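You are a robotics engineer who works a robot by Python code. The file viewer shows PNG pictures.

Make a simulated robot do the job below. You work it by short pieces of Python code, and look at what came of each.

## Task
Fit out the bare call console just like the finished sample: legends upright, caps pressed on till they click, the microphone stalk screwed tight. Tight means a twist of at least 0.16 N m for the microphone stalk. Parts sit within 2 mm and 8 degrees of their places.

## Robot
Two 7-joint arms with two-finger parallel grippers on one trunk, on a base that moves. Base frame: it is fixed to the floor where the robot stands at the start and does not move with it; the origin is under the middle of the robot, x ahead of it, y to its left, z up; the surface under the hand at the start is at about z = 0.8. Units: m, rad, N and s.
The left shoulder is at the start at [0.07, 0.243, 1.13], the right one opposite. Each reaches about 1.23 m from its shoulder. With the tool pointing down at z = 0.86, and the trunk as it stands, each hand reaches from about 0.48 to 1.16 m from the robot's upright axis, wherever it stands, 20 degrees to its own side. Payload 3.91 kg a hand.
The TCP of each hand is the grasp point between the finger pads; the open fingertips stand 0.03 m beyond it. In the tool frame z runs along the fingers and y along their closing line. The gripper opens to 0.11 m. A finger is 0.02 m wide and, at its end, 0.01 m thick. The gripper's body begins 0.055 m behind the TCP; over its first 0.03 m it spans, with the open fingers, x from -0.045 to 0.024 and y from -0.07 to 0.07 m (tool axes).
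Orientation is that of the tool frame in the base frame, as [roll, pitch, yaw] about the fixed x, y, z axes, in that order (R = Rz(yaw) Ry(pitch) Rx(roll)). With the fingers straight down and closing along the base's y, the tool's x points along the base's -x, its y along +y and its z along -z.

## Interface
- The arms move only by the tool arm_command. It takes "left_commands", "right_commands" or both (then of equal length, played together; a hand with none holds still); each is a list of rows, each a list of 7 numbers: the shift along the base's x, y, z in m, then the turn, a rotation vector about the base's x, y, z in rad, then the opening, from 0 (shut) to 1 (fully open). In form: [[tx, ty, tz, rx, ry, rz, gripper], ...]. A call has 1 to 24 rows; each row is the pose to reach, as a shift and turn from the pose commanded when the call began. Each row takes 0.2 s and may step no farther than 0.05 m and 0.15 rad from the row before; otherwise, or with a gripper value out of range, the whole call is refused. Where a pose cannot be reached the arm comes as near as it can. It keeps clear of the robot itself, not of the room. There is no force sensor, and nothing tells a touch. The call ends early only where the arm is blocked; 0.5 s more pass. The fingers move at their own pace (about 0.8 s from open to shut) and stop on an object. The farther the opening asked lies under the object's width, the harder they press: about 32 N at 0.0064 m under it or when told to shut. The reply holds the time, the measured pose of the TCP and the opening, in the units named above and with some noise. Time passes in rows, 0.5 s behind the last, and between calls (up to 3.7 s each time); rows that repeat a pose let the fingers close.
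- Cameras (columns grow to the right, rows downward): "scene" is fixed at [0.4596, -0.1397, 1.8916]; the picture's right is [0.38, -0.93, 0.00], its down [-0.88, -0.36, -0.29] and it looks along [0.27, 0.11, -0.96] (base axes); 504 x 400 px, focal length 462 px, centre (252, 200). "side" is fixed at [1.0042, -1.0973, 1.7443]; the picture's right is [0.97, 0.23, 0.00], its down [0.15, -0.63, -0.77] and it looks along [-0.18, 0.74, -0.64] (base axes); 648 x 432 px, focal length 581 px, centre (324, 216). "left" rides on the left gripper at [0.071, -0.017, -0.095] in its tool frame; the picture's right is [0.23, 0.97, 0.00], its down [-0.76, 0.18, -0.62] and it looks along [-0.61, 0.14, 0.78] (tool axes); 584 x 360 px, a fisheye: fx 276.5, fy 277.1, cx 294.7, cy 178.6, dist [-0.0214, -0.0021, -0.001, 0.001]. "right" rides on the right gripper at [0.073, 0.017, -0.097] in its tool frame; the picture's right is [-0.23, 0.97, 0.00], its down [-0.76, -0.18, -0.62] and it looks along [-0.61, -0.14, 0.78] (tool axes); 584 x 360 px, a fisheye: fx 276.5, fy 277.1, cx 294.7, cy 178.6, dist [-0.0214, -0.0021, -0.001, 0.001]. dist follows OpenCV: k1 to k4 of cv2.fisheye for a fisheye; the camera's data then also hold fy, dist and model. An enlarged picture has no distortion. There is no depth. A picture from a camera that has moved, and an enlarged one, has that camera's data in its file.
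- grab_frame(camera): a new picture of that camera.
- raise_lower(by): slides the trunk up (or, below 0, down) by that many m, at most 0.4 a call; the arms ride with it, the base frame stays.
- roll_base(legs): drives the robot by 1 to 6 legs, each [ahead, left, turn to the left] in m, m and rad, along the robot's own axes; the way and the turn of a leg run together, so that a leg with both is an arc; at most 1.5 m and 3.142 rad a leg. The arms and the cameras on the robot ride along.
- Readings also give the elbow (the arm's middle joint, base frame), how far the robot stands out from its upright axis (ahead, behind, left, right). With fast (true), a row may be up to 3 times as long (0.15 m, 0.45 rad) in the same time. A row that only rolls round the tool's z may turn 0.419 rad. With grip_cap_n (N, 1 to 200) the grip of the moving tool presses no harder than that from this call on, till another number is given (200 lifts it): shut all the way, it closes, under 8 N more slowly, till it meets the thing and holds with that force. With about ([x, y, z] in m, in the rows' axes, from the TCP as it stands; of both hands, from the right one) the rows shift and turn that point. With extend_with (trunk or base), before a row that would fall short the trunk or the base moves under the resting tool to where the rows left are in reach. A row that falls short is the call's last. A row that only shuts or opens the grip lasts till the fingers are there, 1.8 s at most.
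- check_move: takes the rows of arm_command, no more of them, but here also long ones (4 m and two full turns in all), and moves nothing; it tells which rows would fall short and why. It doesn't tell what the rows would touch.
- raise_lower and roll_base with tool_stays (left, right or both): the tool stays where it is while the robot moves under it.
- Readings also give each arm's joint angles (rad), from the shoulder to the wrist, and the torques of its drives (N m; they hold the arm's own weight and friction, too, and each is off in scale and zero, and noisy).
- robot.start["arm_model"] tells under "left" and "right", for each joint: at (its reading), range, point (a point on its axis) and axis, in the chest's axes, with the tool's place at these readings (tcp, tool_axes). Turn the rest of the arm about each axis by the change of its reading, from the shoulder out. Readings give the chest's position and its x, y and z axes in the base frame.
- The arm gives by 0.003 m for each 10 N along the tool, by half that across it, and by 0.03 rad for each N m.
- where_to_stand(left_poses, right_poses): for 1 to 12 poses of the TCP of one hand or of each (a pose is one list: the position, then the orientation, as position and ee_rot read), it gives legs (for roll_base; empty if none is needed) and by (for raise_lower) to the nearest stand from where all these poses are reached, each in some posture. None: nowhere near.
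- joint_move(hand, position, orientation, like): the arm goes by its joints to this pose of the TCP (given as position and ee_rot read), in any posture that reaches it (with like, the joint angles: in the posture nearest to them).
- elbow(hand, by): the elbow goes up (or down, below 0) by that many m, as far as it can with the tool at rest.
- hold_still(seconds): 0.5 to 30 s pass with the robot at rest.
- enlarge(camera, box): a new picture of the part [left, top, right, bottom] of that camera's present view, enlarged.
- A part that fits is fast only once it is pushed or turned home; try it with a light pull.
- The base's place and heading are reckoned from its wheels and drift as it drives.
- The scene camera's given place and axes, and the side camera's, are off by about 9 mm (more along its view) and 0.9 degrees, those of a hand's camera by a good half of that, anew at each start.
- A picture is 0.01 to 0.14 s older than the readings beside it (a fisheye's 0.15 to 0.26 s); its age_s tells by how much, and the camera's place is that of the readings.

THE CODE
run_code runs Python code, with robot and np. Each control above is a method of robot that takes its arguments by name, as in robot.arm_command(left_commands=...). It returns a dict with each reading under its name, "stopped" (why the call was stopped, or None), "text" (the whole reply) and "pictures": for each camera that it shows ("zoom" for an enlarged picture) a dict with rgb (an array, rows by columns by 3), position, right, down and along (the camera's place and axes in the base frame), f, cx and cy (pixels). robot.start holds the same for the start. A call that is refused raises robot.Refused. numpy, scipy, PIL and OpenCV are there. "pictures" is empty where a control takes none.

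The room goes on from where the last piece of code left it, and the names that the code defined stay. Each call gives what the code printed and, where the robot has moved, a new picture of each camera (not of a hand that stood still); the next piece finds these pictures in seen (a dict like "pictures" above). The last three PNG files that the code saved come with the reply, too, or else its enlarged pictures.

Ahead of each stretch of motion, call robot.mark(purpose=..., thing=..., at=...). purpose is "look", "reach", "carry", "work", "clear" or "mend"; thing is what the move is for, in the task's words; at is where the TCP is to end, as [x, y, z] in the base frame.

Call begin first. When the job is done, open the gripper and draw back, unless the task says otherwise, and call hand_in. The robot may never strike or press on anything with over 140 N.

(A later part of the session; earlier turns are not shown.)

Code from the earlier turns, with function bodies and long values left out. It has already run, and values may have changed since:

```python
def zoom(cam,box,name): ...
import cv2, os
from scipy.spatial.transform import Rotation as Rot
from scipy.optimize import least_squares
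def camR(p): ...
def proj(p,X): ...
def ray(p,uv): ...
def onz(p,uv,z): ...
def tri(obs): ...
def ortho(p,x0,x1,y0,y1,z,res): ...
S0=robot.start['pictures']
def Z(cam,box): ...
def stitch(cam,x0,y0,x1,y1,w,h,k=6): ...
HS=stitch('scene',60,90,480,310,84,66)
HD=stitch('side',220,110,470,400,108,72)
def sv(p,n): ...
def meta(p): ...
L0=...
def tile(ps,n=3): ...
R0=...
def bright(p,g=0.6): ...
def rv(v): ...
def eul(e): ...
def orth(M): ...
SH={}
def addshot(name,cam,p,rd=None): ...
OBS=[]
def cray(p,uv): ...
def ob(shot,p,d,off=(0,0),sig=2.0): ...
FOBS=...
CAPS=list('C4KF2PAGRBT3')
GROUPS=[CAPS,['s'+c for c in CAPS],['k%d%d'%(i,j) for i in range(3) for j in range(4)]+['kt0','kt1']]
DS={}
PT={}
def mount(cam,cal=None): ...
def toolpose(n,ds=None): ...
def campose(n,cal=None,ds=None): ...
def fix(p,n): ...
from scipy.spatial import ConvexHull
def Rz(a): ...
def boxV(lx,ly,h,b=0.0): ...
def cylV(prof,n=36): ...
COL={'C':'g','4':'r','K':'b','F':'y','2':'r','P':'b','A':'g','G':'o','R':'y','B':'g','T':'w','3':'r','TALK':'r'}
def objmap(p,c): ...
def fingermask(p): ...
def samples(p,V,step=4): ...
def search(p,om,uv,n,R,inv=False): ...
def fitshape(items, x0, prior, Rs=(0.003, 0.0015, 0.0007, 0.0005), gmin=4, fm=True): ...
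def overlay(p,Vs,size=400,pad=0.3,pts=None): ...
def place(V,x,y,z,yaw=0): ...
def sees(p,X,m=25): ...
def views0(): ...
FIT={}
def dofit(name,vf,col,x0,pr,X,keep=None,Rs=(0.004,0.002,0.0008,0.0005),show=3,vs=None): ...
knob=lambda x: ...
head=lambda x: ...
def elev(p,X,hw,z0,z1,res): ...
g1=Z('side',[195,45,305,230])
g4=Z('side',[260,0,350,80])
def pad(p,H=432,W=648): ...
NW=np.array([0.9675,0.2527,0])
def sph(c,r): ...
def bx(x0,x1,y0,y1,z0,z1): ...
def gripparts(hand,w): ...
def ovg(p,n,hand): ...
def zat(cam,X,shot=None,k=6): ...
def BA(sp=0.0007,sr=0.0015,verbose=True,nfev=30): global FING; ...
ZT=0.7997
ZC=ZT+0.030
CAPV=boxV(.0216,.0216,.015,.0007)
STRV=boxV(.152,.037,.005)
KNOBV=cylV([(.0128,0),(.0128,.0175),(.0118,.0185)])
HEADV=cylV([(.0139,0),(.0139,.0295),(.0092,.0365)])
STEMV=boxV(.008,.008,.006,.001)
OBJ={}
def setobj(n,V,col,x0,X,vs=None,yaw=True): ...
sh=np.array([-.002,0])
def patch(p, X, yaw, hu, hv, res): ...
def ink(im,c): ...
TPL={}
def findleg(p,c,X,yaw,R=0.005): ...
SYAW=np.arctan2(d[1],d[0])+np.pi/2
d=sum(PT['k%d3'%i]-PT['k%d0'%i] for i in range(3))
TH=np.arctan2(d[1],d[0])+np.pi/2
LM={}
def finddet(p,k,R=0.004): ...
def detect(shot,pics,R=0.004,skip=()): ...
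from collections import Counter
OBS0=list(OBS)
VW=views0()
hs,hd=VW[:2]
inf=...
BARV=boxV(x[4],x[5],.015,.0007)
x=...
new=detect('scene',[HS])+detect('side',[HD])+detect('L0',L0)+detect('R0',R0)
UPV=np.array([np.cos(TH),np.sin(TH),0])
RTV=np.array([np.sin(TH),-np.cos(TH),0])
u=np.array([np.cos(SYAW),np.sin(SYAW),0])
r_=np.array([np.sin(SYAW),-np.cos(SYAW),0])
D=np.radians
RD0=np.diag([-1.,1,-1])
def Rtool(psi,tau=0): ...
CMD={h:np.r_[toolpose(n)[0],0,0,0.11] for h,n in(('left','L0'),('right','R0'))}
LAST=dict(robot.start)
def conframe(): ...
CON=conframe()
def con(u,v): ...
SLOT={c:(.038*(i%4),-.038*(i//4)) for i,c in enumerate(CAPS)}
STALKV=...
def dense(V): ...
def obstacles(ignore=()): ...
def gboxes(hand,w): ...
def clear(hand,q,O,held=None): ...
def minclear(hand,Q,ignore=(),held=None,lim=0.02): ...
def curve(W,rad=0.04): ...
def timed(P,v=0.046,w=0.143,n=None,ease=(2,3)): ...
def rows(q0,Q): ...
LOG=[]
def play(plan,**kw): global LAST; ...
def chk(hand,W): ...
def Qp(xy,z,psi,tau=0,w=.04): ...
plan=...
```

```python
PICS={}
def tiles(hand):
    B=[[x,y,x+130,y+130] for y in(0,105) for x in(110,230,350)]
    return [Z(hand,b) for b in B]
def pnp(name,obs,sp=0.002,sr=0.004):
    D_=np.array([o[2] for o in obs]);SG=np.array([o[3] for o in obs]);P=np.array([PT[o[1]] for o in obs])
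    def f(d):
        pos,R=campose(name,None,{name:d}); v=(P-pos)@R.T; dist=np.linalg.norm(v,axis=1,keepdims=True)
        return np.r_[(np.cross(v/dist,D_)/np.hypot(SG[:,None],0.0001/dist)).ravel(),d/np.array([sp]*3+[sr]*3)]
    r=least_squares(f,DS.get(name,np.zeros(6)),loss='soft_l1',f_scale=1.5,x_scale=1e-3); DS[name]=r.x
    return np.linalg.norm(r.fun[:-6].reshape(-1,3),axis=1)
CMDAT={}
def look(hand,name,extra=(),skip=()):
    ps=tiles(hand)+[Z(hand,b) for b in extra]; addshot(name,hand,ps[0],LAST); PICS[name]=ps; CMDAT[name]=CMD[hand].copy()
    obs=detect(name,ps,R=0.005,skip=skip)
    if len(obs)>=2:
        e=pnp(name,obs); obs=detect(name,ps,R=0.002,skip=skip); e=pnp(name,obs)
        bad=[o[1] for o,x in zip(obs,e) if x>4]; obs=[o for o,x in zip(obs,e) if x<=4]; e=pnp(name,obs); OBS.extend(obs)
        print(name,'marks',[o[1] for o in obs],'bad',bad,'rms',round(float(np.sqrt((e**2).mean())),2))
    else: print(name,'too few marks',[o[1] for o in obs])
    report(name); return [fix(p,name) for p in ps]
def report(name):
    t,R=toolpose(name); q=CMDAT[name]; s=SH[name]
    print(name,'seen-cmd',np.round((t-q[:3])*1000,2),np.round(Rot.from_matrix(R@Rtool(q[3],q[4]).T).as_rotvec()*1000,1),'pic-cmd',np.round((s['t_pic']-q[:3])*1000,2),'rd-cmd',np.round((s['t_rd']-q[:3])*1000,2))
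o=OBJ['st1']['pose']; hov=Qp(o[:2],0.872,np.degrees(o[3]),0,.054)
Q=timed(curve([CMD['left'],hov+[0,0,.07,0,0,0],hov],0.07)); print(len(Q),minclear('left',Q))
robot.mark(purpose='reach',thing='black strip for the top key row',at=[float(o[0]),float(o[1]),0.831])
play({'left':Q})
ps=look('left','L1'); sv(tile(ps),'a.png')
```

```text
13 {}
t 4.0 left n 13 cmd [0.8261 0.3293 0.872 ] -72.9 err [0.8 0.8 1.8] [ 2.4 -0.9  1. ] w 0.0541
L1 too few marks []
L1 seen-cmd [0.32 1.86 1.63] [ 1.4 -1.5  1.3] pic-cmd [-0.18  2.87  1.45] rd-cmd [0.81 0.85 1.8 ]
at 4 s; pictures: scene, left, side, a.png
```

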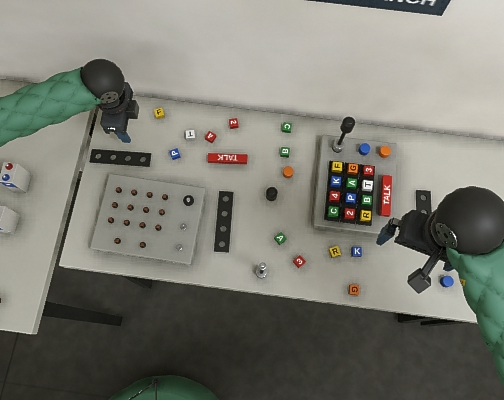

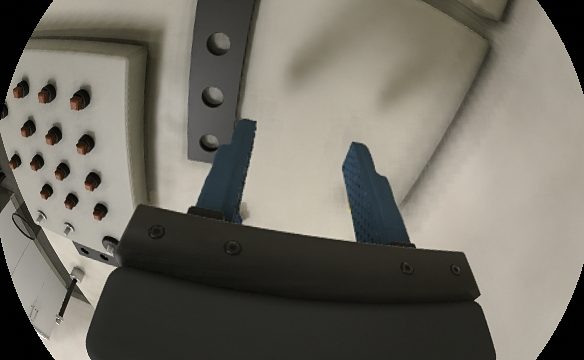

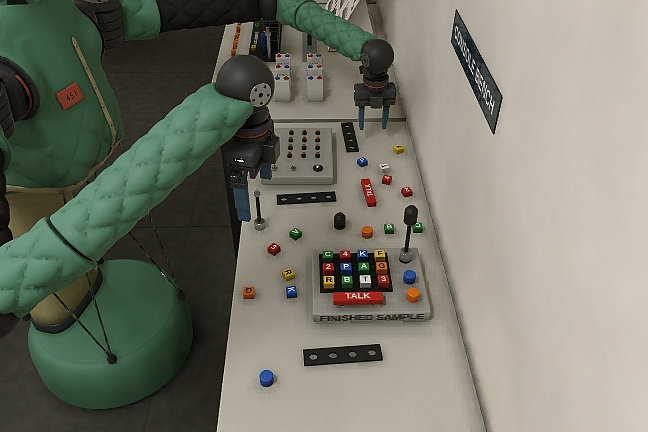

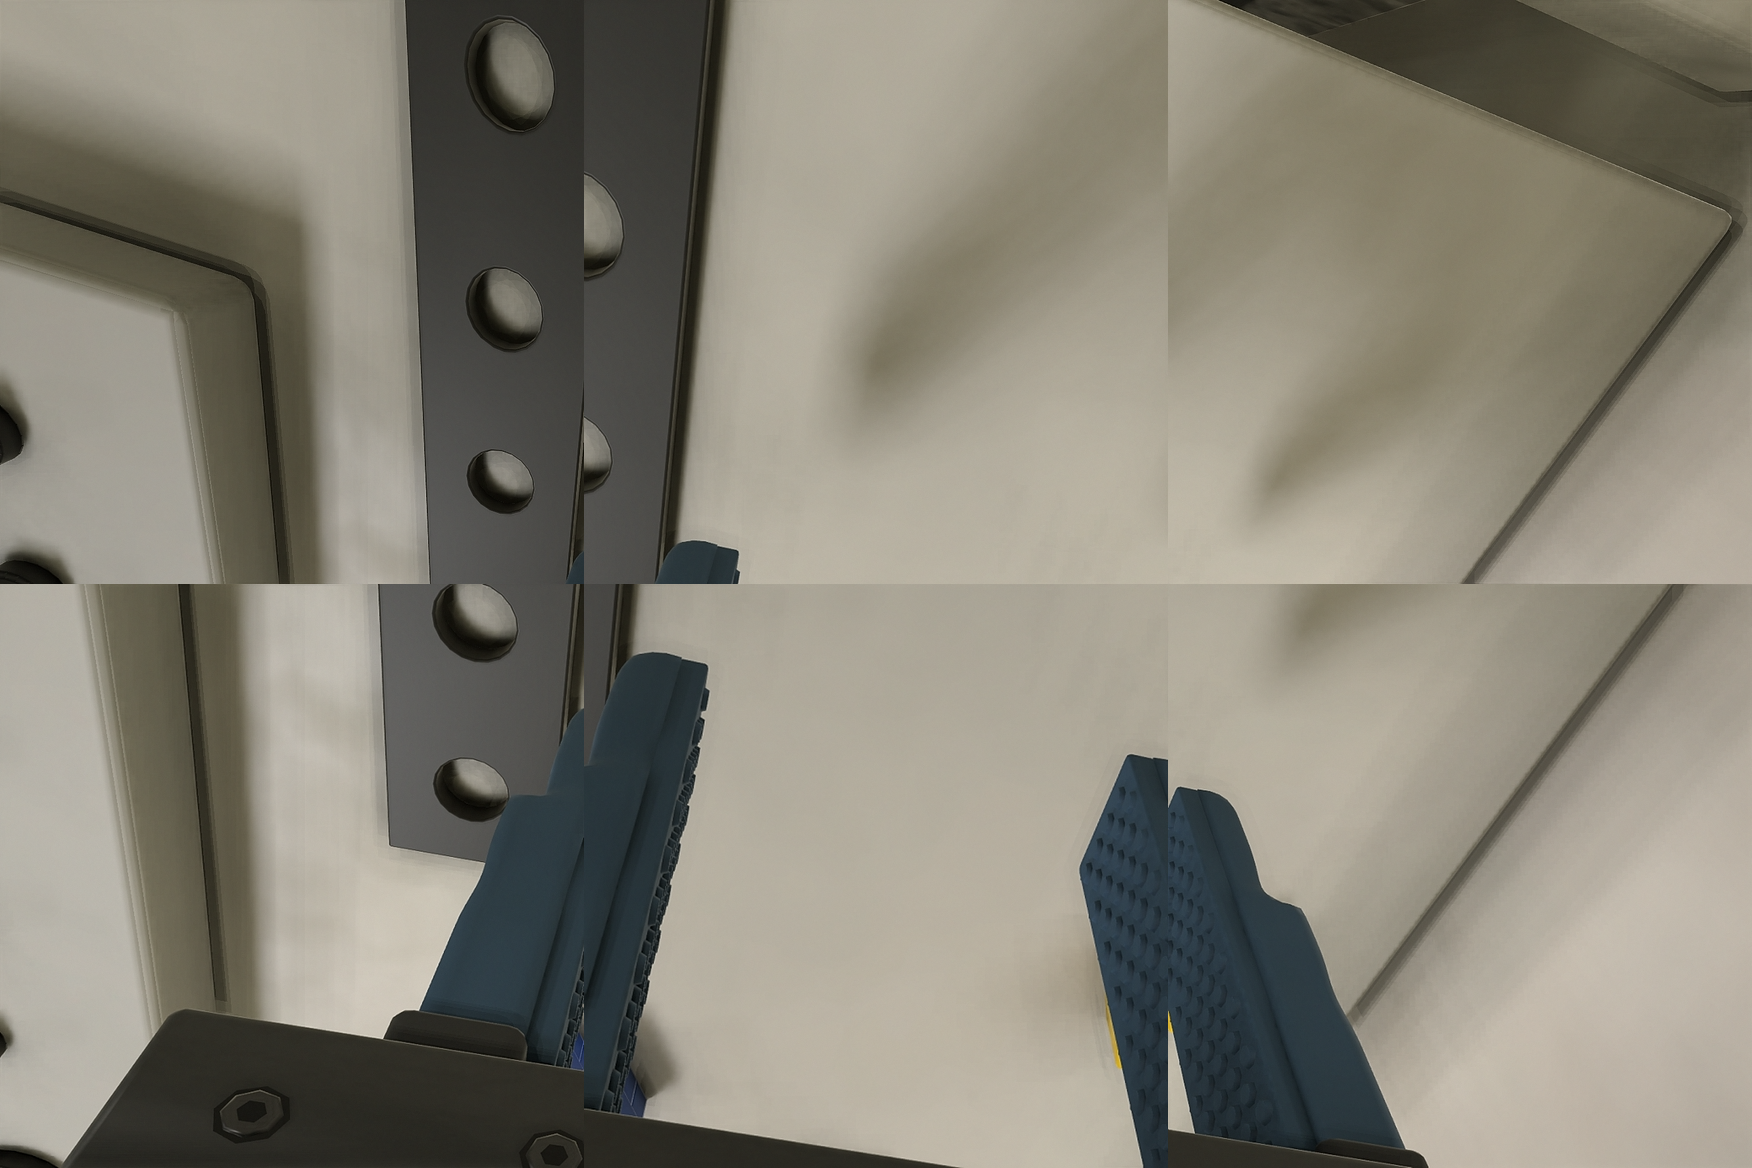

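```python
print(LAST['text'])
def diffpic(a,b):
    a=cv2.GaussianBlur(a,(3,3),0).astype(float);b=cv2.GaussianBlur(b,(3,3),0).astype(float); b*=np.median(a,axis=(0,1))/np.median(b,axis=(0,1)); return np.clip(abs(a-b)*3,0,255).astype(np.uint8)
sv(cv2.resize(diffpic(S0['scene']['rgb'],seen['scene']['rgb']),None,fx=2,fy=2),'b.png')
P=onz(fix(seen['scene'],'scene'),[(97,156),(143,160)],ZT+.005); c=P.mean(0); yaw=np.arctan2(*(P[1]-P[0])[[1,0]]); print(c,np.degrees(yaw))
za,zb=zat('scene',c),zat('side',c)
x,inf=fitshape([(p,lambda x:place(STRV,x[0],x[1],ZT,x[2]),'k') for p in(za,zb)],[c[0],c[1],yaw],[.01,.01,.2],(.005,.002,.001,.0005),fm=False); print(x,np.degrees(x[2]),inf['n'],inf['med'])
OBJ['st1']['pose']=np.array([x[0],x[1],ZT,x[2]])
ex=[Z('left',b) for b in([5,65,105,165],[20,140,120,240])]; PICS['L1']+=ex
obs=detect('L1',PICS['L1'],R=.005); print([o[1] for o in obs]); 
if obs: print(pnp('L1',obs)); report('L1')
V=place(STRV,*OBJ['st1']['pose'])
sv(tile([overlay(za,[V],584),overlay(zb,[V],584),overlay(fix(PICS['L1'][0],'L1'),[V],584),ex[0],ex[1]]),'a.png')
```

```text
t: 4.0
left_position: [0.8269, 0.3301, 0.8738]
left_ee_rot: [3.14, -0.002, 1.87]
left_grip_width: 0.0541
left_joint angles: [1.379, 0.906, -1.405, 1.67, 1.447, -1.588, -0.517]
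left_joint torques: [46.32, 5.96, 19.49, 4.91, 0.55, -0.23, -0.19]
left_elbow: [0.4243, 0.6471, 1.0634]
right_position: [0.7164, -0.346, 1.1271]
right_ee_rot: [3.142, -0.001, 3.141]
right_grip_width: 0.11
right_joint angles: [1.445, 0.983, -1.016, 1.887, -1.501, 2.016, -2.241]
right_joint torques: [43.85, 3.2, 16.97, -1.6, 0.02, 0.27, -0.08]
right_elbow: [0.3956, -0.6765, 1.1066]
left joints allow a turn about the tool's z of: [2.443, -3.491]
trunk travel left (down, up): [-0.575, 0.365]
robot x, y, heading: [-0.002, 0.0002, -0.0]
stands out: [0.887, 0.27, 0.735, 0.771]
chest position: [0.0111, -0.0003, 1.1254]
chest axes: [[1.0, 0.0, -0.0096], [0.0, 1.0, 0.0002], [0.0096, -0.0002, 1.0]]
[0.7593 0.3331 0.8047] -72.99680923779806
[ 0.7613  0.3331 -1.2578] -72.06793914565726 336 0.52
['k00', 'k01', 'k02', 'k03', 'k10', 'k11', 'k20', 'k21']
[0.6271 0.1552 0.3841 0.2494 0.5583 0.6223 0.1591 0.4542]
L1 seen-cmd [0.48 1.66 1.06] [-0.6 -1.7  2.1] pic-cmd [-0.18  2.87  1.45] rd-cmd [0.81 0.85 1.8 ]
at 4 s; pictures: b.png, a.png
```

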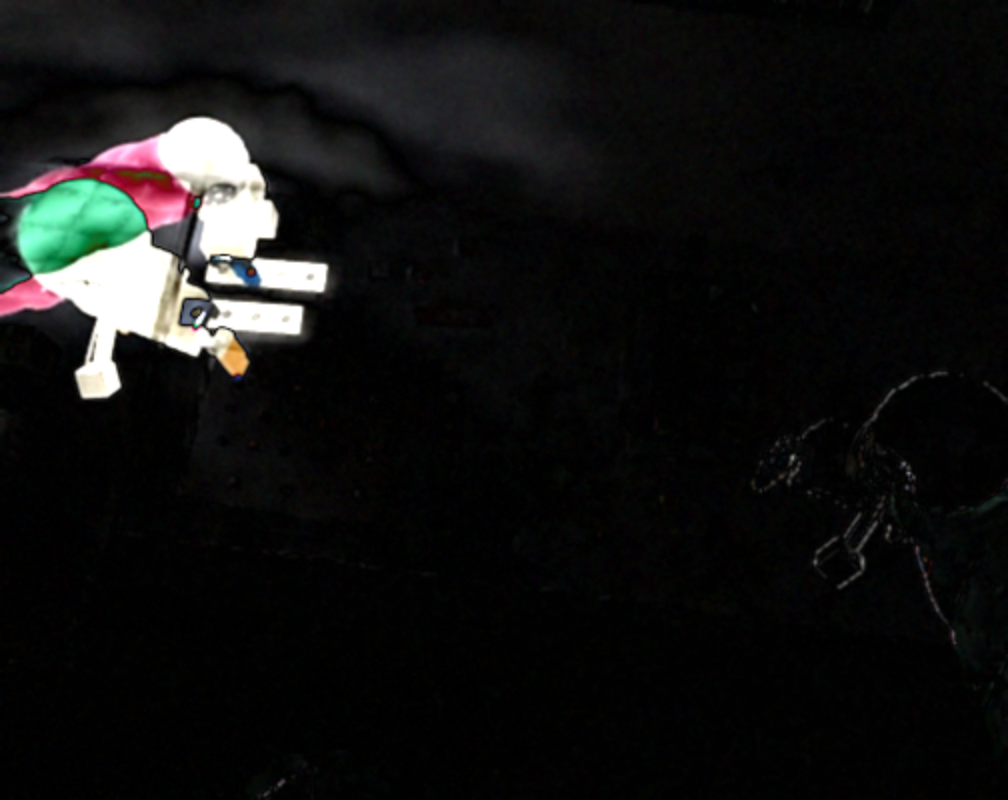

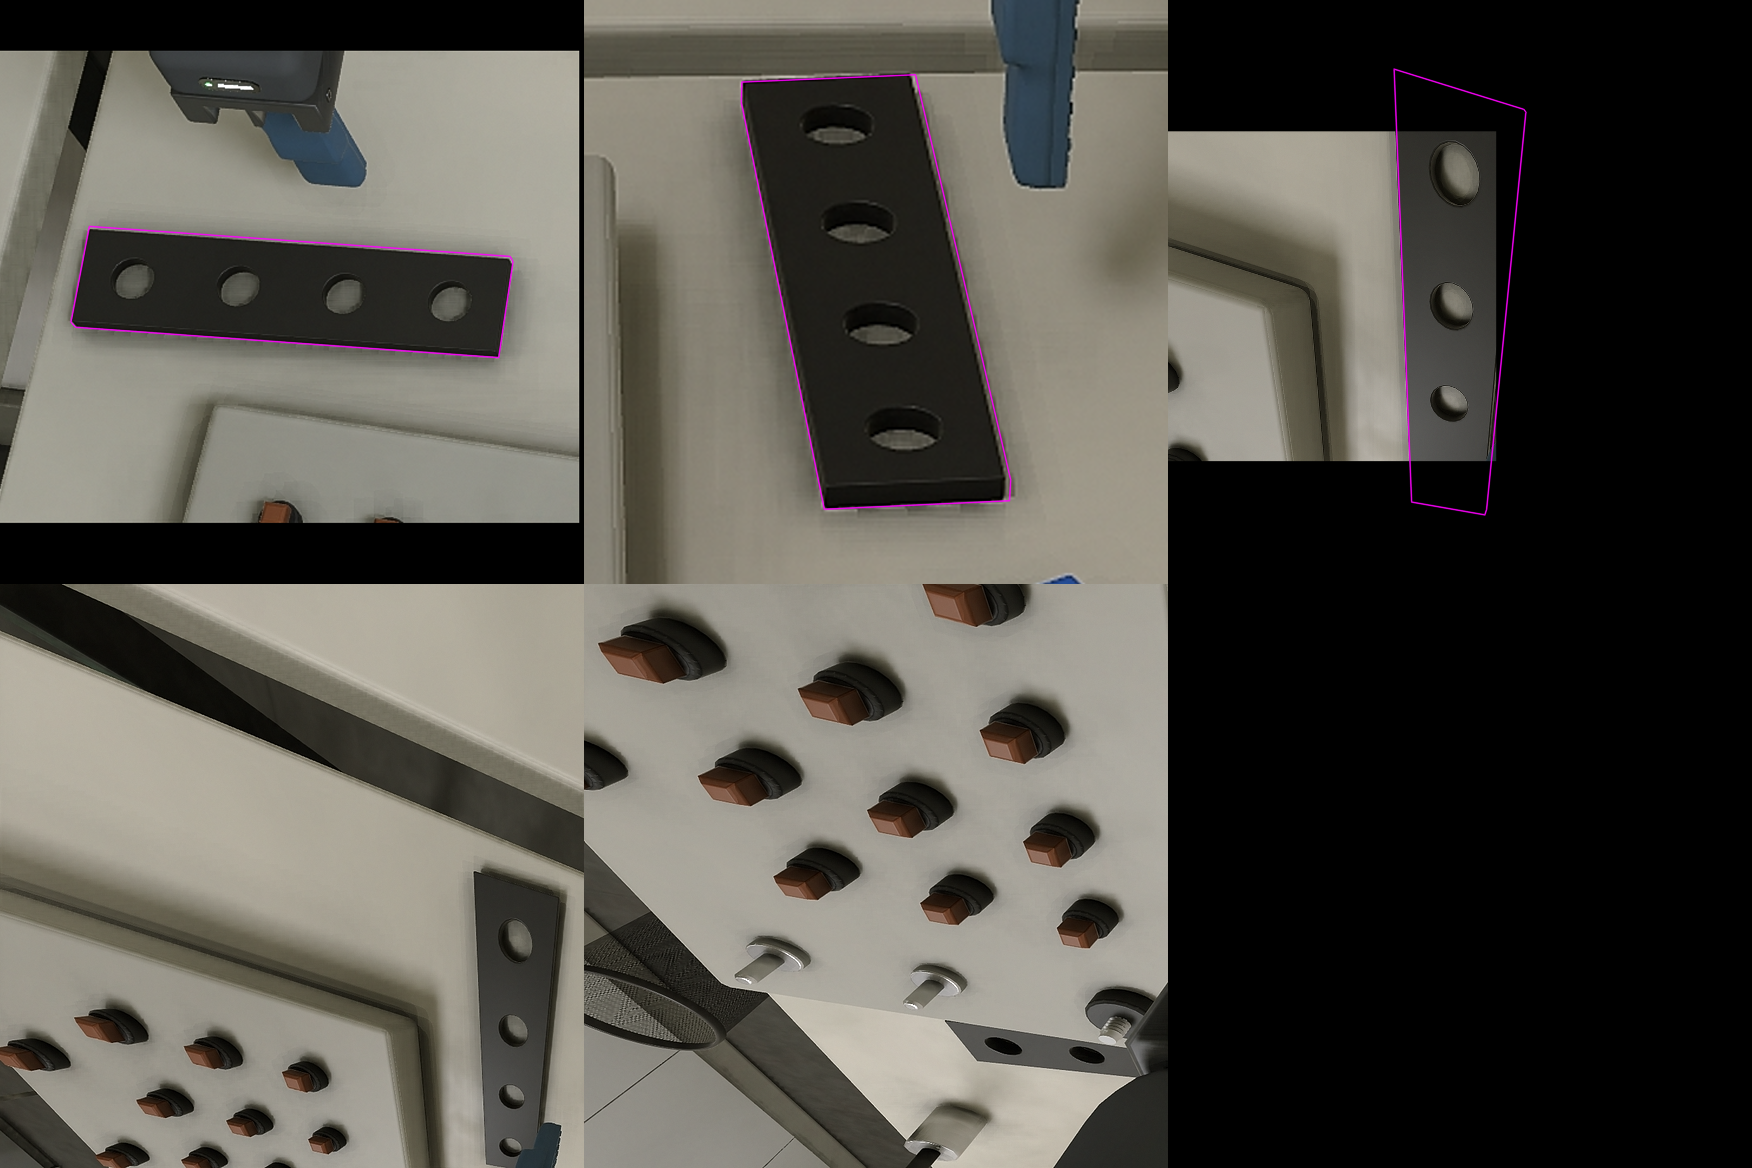

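```python
OBS.extend(obs)
p=PICS['L1'][4]
FOBS+=[('left',1,-1,.0541,cray(p,(124,78))),('left',1,1,.0541,cray(p,(544,169))),('left',-1,1,.0541,cray(p,(495,288)))]
res=BA(); CON=conframe(); print(CON,PT['F'],PT['k00']); report('L1')
vs=[fix(p,'L1') for p in PICS['L1']]
x,inf=fitshape([(p,lambda x:place(boxV(x[3],x[4],x[5]),x[0],x[1],ZT,x[2]),'k') for p in(fix(za,'scene'),fix(zb,'side'),vs[0],vs[1],vs[6])],[*OBJ['st1']['pose'][[0,1,3]],.152,.036,.005],[.01,.01,.2,.003,.003,.002],(.002,.001,.0005),fm=True); print(x,np.degrees(x[2]),inf['n'],inf['med'])
BIAS={'left':toolpose('L1')[0]-CMDAT['L1'][:3],'right':np.zeros(3)}
def aim(hand,q): q=np.array(q,float); q[:3]-=BIAS[hand]; return q
OBJ['st1']['pose']=np.array([x[0],x[1],ZT,x[2]])
g=aim('left',Qp(x[:2],ZT+.03+.002,np.degrees(x[2]),0,.054))
Q=timed(curve([CMD['left'],g+[0,0,.038,0,0,0],g],0.025),v=.03); print(len(Q),minclear('left',Q))
robot.mark(purpose='reach',thing='black strip for the top key row',at=g[:3].tolist())
play({'left':Q})
ps=look('left','L2',extra=([5,65,105,165],[20,140,120,240],[60,100,160,200])); sv(tile(ps),'a.png')
```

```text
rms 0.5784088905966388 worst [('scene', 'k23', 3.0), ('side', 'k23', 1.9), ('L0', 'k20', 1.8), ('side', 'k21', 1.8), ('scene', 'k20', 1.3), ('side', 'k20', 1.1)]
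scene [ 6.6242  2.7476  0.6028 -5.4685 -8.5567 -0.3427]
side [ 4.3047  2.6041 -5.3193 10.3635 -7.8199 -0.9962]
left [ 9.7554 -5.8246 -9.9356  3.2391  0.6493  4.4834]
right [ 3.2735  0.2466 -5.2734 -0.6134 -0.3529  4.6857]
L0 [ 0.2138  0.1311  0.5118  0.0069 -0.0313 -0.3243]
R0 [-0.3572 -0.0344 -0.2107 -0.585   0.2522  1.1919]
L1 [ 0.0719 -0.1287 -0.2489 -0.4234 -0.2825  0.2219]
fing [0.0097 0.03   0.0007]
[0.6759 0.2857 0.2312] [0.9094 0.2942 0.815 ] [0.6759 0.2856 0.8424]
L1 seen-cmd [0.39 1.73 1.38] [ 0.9 -1.7  1.6] pic-cmd [-0.18  2.87  1.45] rd-cmd [0.81 0.85 1.8 ]
[ 0.7605  0.3325 -1.2568  0.1511  0.0348  0.0071] -72.00817124691234 751 0.27
6 {'st1': (7.6, 'tip', 4), 'console': (12.7, 'finger', 4)}
t 5.7 left n 6 cmd [0.7601 0.3308 0.8303] -72.0 err [-0.9  2.4  0.6] [ 0.2 -0.6  4.2] w 0.0541
L2 too few marks ['k20']
L2 seen-cmd [-1.11  2.97  0.76] [ 1.1 -0.3  4. ] pic-cmd [-1.29  3.5   0.95] rd-cmd [-0.93  2.43  0.58]
at 6 s; pictures: scene, left, side, a.png
```

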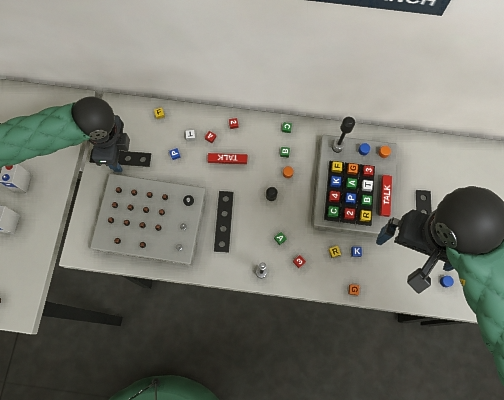

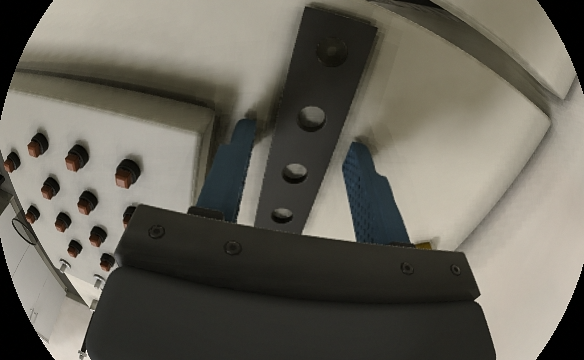

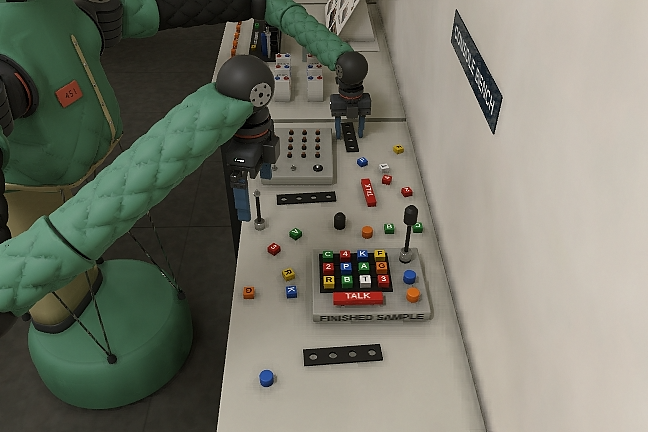

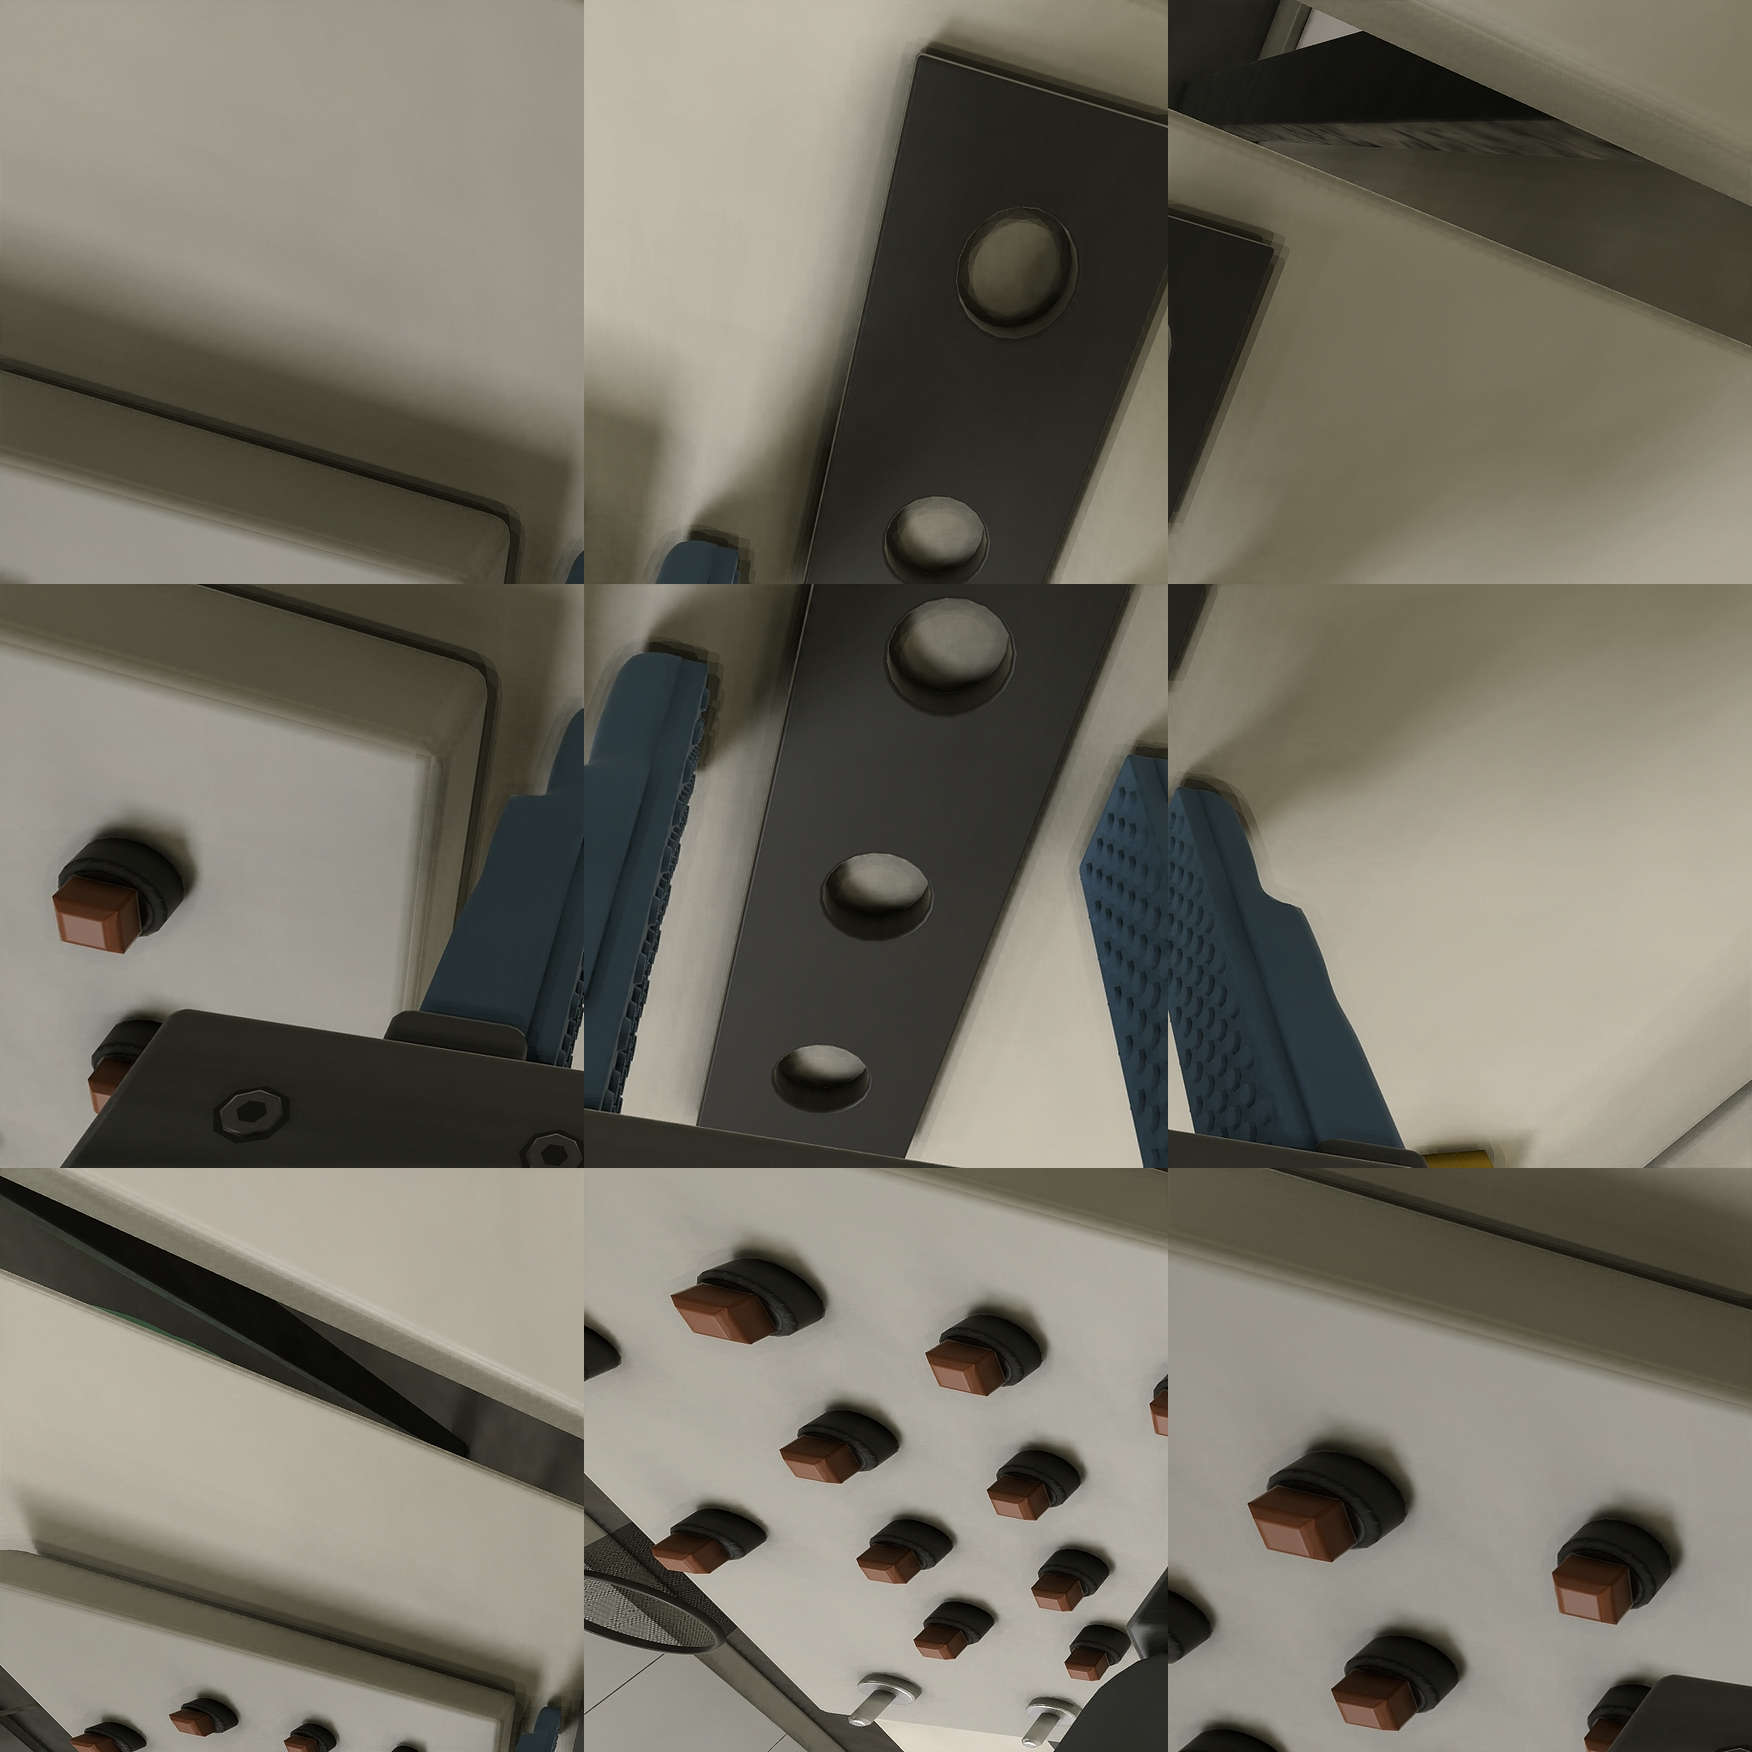

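```python
def stemV(w,h,b,bz): return np.array([[sx*a,sy*a,z] for sx in(-1,1) for sy in(-1,1) for a,z in((w/2-b,0),(w/2,-bz),(w/2,-h))])
ks=['k00','k01','k10','k11','k12','k20','k21','k22']
def items(x_idx=None):
    it=[]
    for si,(n,idx) in enumerate((('L1',(7,)),('L2',(3,7,8)),('L0',(0,1)))):
        for i in idx:
            p=fix((L0 if n=='L0' else PICS[n])[i],n)
            for k in ks:
                if sees(p,PT[k],50): it.append((p,(lambda x,k=k,si=si:place(stemV(*x[:4]),*(PT[k]+[0,0,x[4]]+(x[5+3*si:8+3*si] if si<2 else 0)),CON[2])),'s'))
    return it
it=items()
x,inf=fitshape(it,[.008,.006,.001,.001,0]+[0]*6,[.002]*5+[.003]*6,(.002,.001,.0005,.0003)); print(x*1000,inf['n'],inf['med'],len(it))
sv(tile([overlay(p,[vf(x)],280) for p,vf,_ in it][:24],6),'a.png')
```

```text
[ 7.8558  5.8807  1.1365  1.13    0.0249 -0.1541 -0.2237 -0.255  -0.7069  0.8986 -2.2017] 765 0.28 23
at 6 s; pictures: a.png
```

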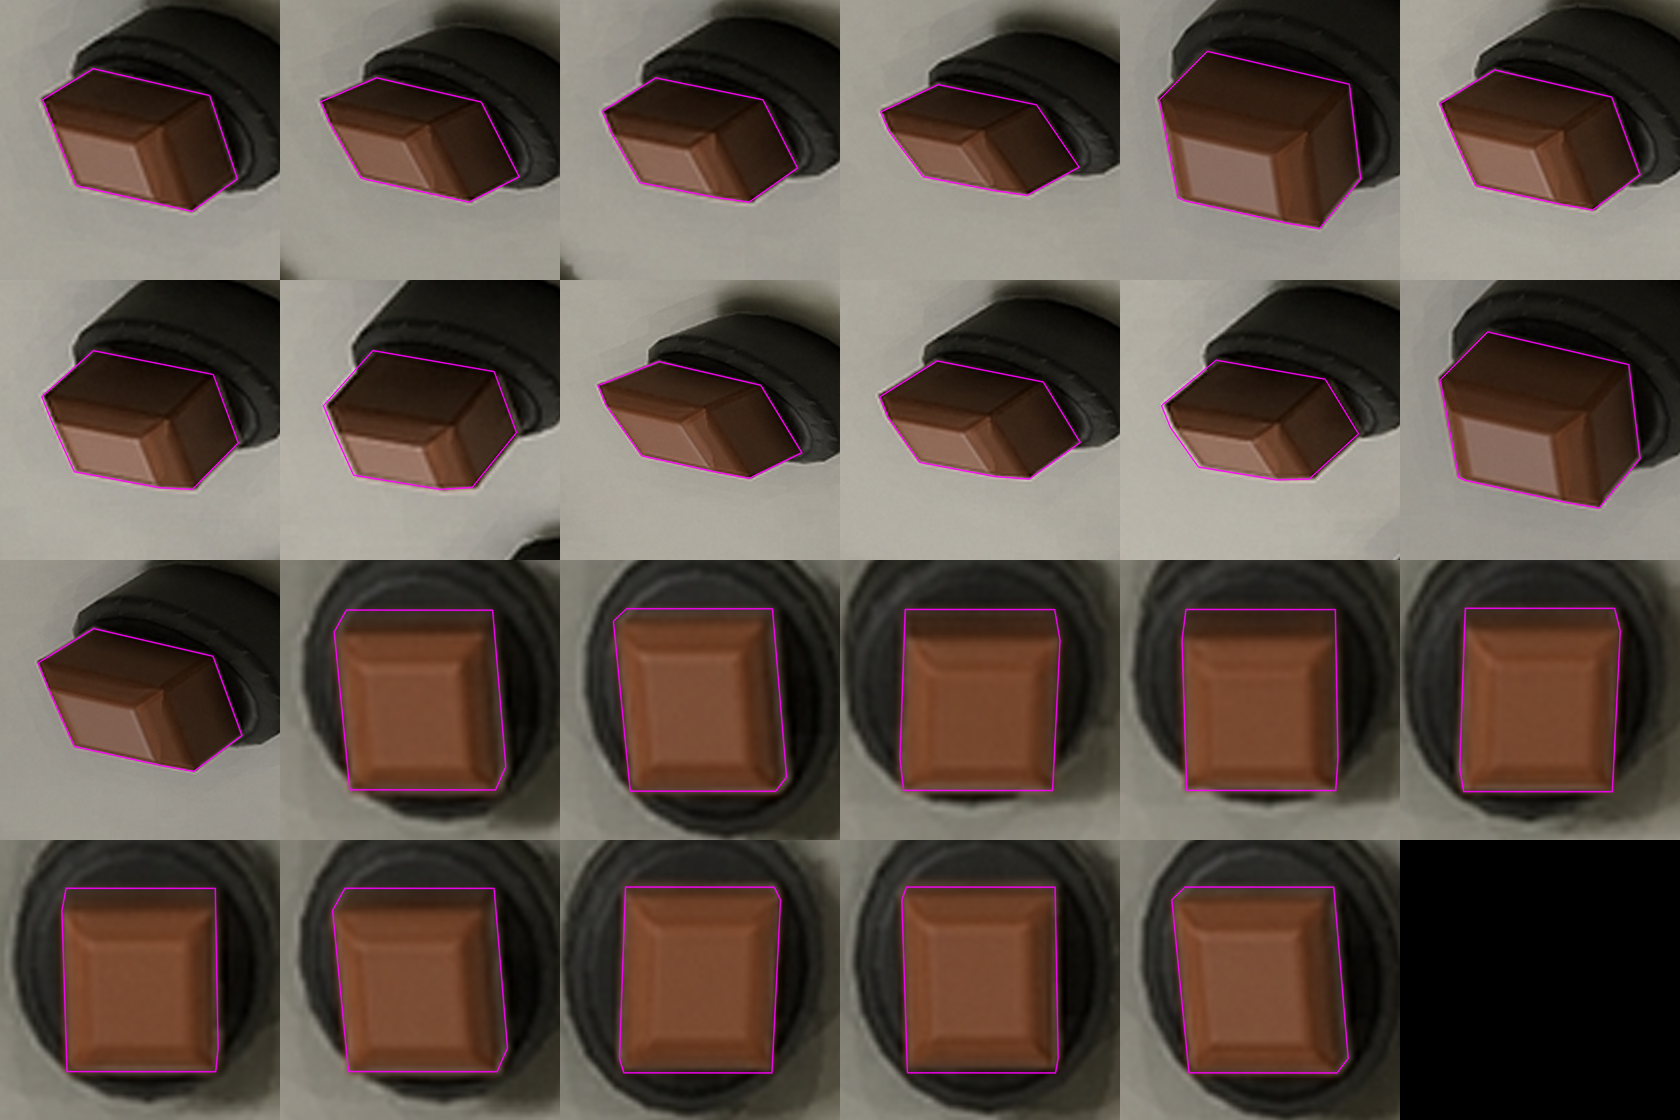

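```python
STEMV=stemV(.0079,.0059,.00113,.00113)+[0,0,.006]
def finddet(p,k,R=0.004):
    kind,c,yaw=LM[k]; X=PT[k]
    if kind=='leg':
        Y,s=findleg(p,c,X,yaw,R); return Y if s>0.9 else None
    d=X-p['position']; d/=np.linalg.norm(d); e1=np.cross(d,[.3,.5,.1]); e1/=np.linalg.norm(e1); e2=np.cross(d,e1)
    vf=lambda x:place(STEMV,*(X+x[0]*e1+x[1]*e2-[0,0,.006]),yaw)
    x,inf=fitshape([(p,vf,'s')],[0,0],[.01,.01],(R*.7,R*.4,.001,.0004),gmin=2.5)
    if x is None: return None
    if inf['n']<0.7*len(samples(p,vf(x))) or inf['med']>1.2: return None
    return X+x[0]*e1+x[1]*e2
a=Z('left',[20,140,120,240]); b=PICS['L2'][7]
print({k:v for k,v in a.items() if k!='rgb'}); print({k:v for k,v in b.items() if k!='rgb'})
print(cv2.phaseCorrelate(a['rgb'][...,1].astype(np.float32),b['rgb'][...,1].astype(np.float32)))
obs=detect('L2',PICS['L2'],R=.005); print([o[1] for o in obs]); print(pnp('L2',obs)); report('L2')
ps=look('left','L2b',extra=([20,140,120,240],[60,100,160,200],[0,130,80,230]))
```

```text
{'position': array([0.7205, 0.3962, 0.9264]), 'right': array([0.8541, 0.52  , 0.0012]), 'down': array([ 0.4068, -0.6695,  0.6216]), 'along': array([ 0.324 , -0.5305, -0.7833]), 'f': 621.7, 'cx': 1044.7, 'cy': 246.9, 'age_s': 0.174}
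{'position': array([0.7205, 0.3962, 0.9264]), 'right': array([0.8541, 0.52  , 0.0012]), 'down': array([ 0.4068, -0.6695,  0.6216]), 'along': array([ 0.324 , -0.5305, -0.7833]), 'f': 621.7, 'cx': 1044.7, 'cy': 246.9, 'age_s': 0.174}
((0.0029319412743120665, -0.0006627115251944815), 0.9898506433275011)
['k00', 'k10', 'k11', 'k12', 'k13', 'k20', 'k21', 'k22', 'k23', 'kt1']
[0.3186 0.1285 0.2958 0.4287 0.176  0.2688 1.0141 0.5526 0.1379 0.1225]
L2 seen-cmd [-0.46  1.63  2.55] [0.1 0.9 2.6] pic-cmd [-1.29  3.5   0.95] rd-cmd [-0.93  2.43  0.58]
L2b marks ['k00', 'k10', 'k11', 'k12', 'k13', 'k20', 'k21', 'k22', 'k23', 'kt0', 'kt1'] bad [] rms 0.49
L2b seen-cmd [-0.37  1.77  2.66] [0.6 1.2 2.4] pic-cmd [-1.29  3.5   0.95] rd-cmd [-0.93  2.43  0.58]
at 6 s; pictures: 126_zoom.png, 127_zoom.png, 128_zoom.png
```

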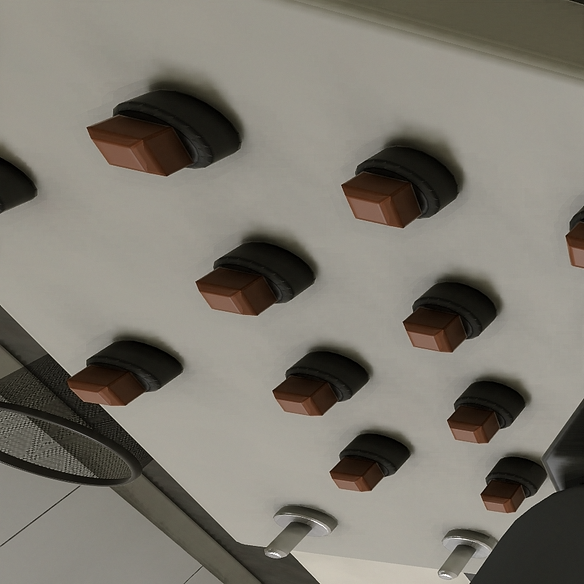

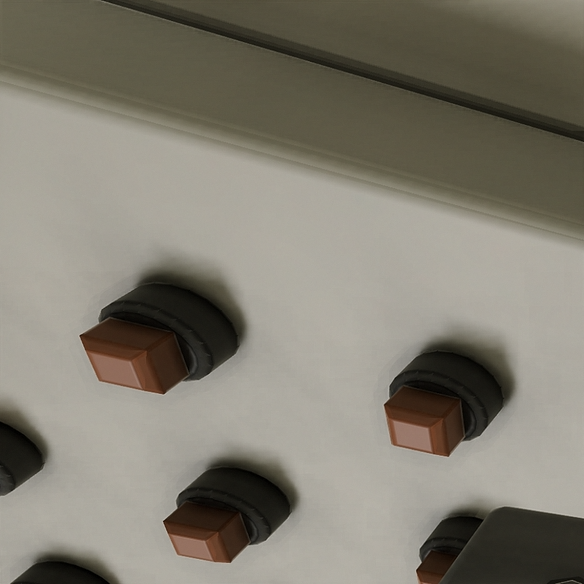

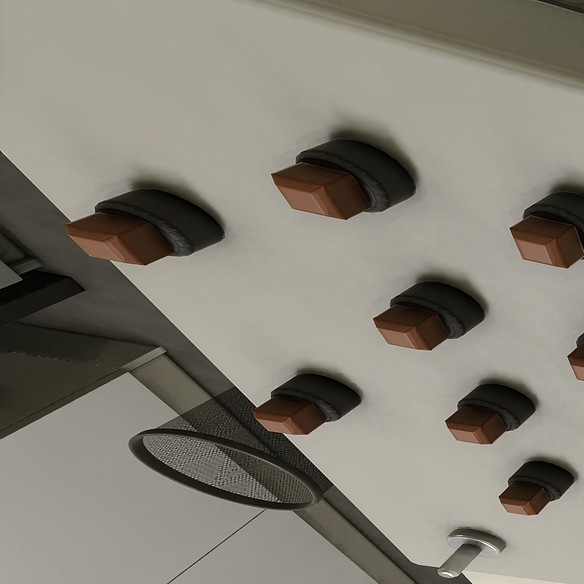

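```python
OBS[:]=[o for o in OBS if o[0]!='L2']
def timed(P,v=0.046,w=0.143,n=None,ein=(.35,.7),eout=None,settle=True):
    d=np.diff(P,axis=0); s=np.r_[0,np.cumsum(np.maximum(np.maximum(np.linalg.norm(d[:,:3],axis=1)/v,np.hypot(d[:,3],d[:,4])/w),1e-9))]
    if eout is None: eout=[min(1,x/v) for x in((.026,.011,.0035,.0008,.0001) if settle else (.028,.012,.003))]; eout=[e for e in eout if e<1]
    def prof(n):
        p=np.ones(n)
        for i,e in enumerate(ein[:n]): p[i]=min(p[i],e)
        for i,e in enumerate(eout[::-1][:n]): p[n-1-i]=min(p[n-1-i],e)
        return p
    m=1
    while prof(m).sum()<s[-1]: m+=1
    m=max(m,n or 0); p=np.cumsum(prof(m)); p=p/p[-1]*s[-1]
    return np.array([np.interp(p,s,P[:,k]) for k in range(6)]).T
def stripitems(ps,T,dims):
    # T: x -> (R,t) of the strip (origin: middle of its top face); dims: x -> (L,W,H,r)
    it=[]
    for p in ps:
        def outer(x):
            R,t=T(x); L,W,H,r=dims(x); return (boxV(L,W,H)-[0,0,H])@R.T+t
        it.append((p,outer,'k'))
        for a in(-.057,-.019,.019,.057):
            def hole(x,a=a):
                R,t=T(x); return (cylV([(dims(x)[3],0)],48)+[a,0,0])@R.T+t
            def keep(X,p=p):
                c=X.mean(0); d=p['position']-c; d[2]=0; return (X-c)@d/np.linalg.norm(d)>0.001
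            it.append((p,hole,'l',keep))
    return it
ps=[fix(p,'L2b') for p in PICS['L2b']]; o=OBJ['st1']['pose']
it=stripitems([ps[1],ps[4],fix(PICS['L1'][0],'L1'),fix(PICS['L1'][3],'L1'),fix(za,'scene'),fix(zb,'side')],lambda x:(Rz(x[3]),x[:3]),lambda x:x[4:8])
x,inf=fitshape(it,[o[0],o[1],ZT+.005,o[3],.152,.036,.005,.0077],[.005,.005,.003,.1,.003,.003,.002,.002],(.002,.001,.0005,.0003),gmin=3); print(x,np.degrees(x[3]),inf['n'],inf['med'])
ims=[]
for p in(ps[1],ps[4],fix(zb,'side')):
    im=bright(p).copy()
    for q,vf,*_ in it[:5]:
        u=proj(p,vf(x))-.5; cv2.polylines(im,[np.round(u[ConvexHull(u).vertices]*16).astype(np.int32)],True,(255,0,255),1,cv2.LINE_AA,4)
    o_=np.zeros((584,648,3),np.uint8); o_[:im.shape[0],:im.shape[1]]=im; ims.append(o_)
sv(tile(ims),'a.png')
t,R=toolpose('L2b'); print('strip in tool',(x[:3]-t)@R); xs=x
```

```text
[ 0.761   0.3326  0.8058 -1.257   0.1512  0.0364  0.0056  0.0076] -72.0212720185496 1503 0.4
strip in tool [-0.0003  0.0012  0.0272]
at 6 s; pictures: a.png
```

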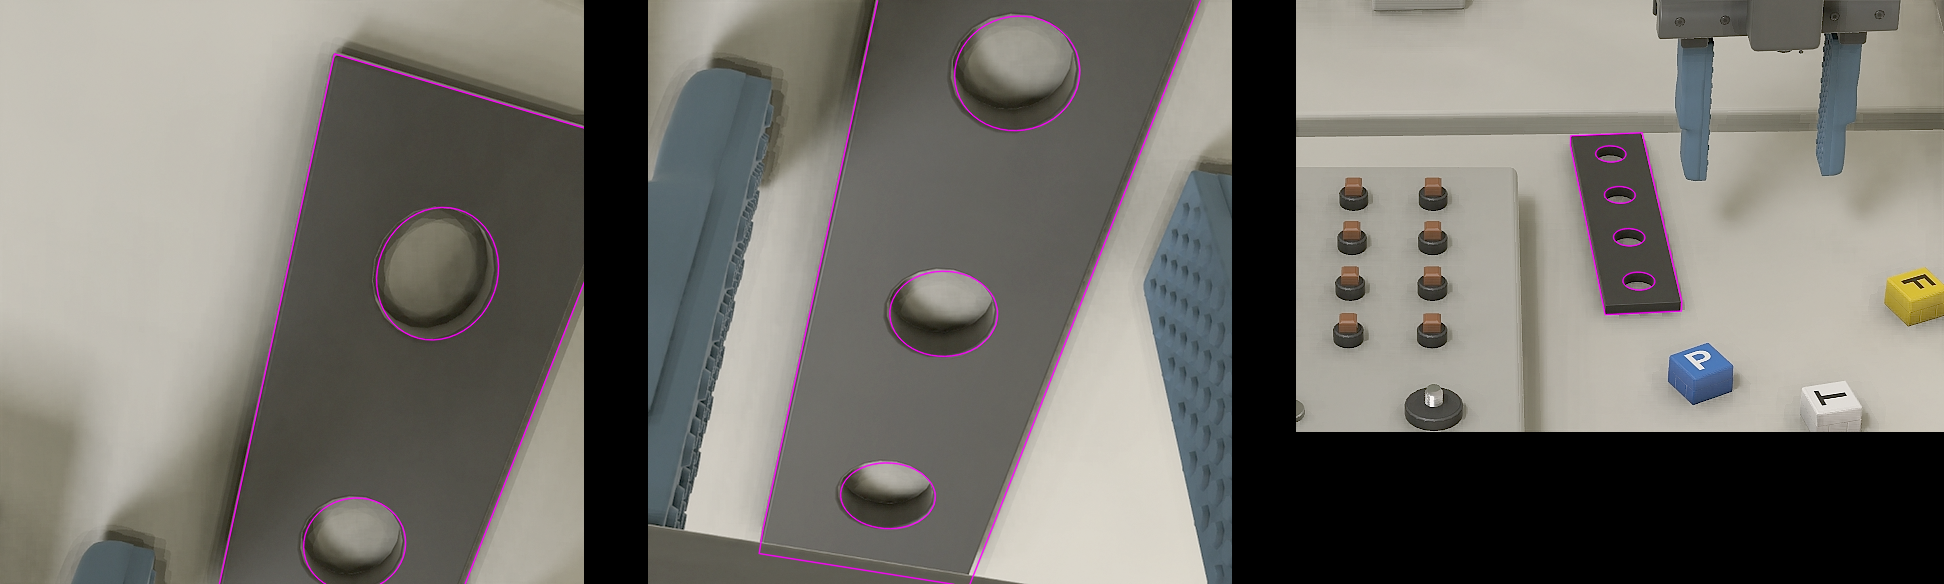

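```python
HST=.006; STRV=boxV(.1512,.036,HST)
for n in('st1','st2','st3'): OBJ[n]['V']=STRV
BIAS['left']=np.array([-.0003,.0018,.0011])
q0=CMD['left'].copy(); q1=q0.copy(); q1[:3]+=Rtool(q0[3])[:,1]*.001+[0,0,-.0005]; q2=q1.copy(); q2[5]=.028
dz=q1[2]+BIAS['left'][2]-ZT   # TCP above the strip's underside
hov=aim('left',Qp(con(.057,0),PT['k00'][2]+.006+dz,np.degrees(CON[2])-90,0,.028))
up=q2.copy(); up[2]=hov[2]+.015
Q=np.vstack([q1,q2,timed(curve([q2,up,hov+[0,0,.015,0,0,0],hov],[.025,.015]),v=.035)])
print(len(Q),dz,minclear('left',np.c_[Q[:,:5],np.full(len(Q),.036)],ignore=('st1',),held=(-.076,.076,-.018,.018,dz-.006,dz)))
robot.mark(purpose='carry',thing='black strip for the top key row',at=hov[:3].tolist())
play({'left':Q})
ps=look('left','L3',extra=([20,60,140,180],[30,140,130,240])); sv(tile(ps),'a.png')
```

```text
13 0.03122255171672761 {'posts': (4.9, 'held', 12), 'console': (17.6, 'held', 12)}
t 8.8 left n 13 cmd [0.6893 0.2284 0.8785] -76.8 err [-1.9  0.7  1.9] [-2.6 -2.2 -1. ] w 0.0348
L3 marks ['P', 'T', 'k00', 'k10', 'k11', 'k20', 'k21', 'k22', 'k23', 'kt0', 'kt1'] bad [] rms 0.77
L3 seen-cmd [-2.06  0.62  3.27] [-1.4 -0.1 -1.6] pic-cmd [-2.11 -0.36  2.17] rd-cmd [-1.86  0.7   1.92]
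at 9 s; pictures: scene, left, side, a.png
```

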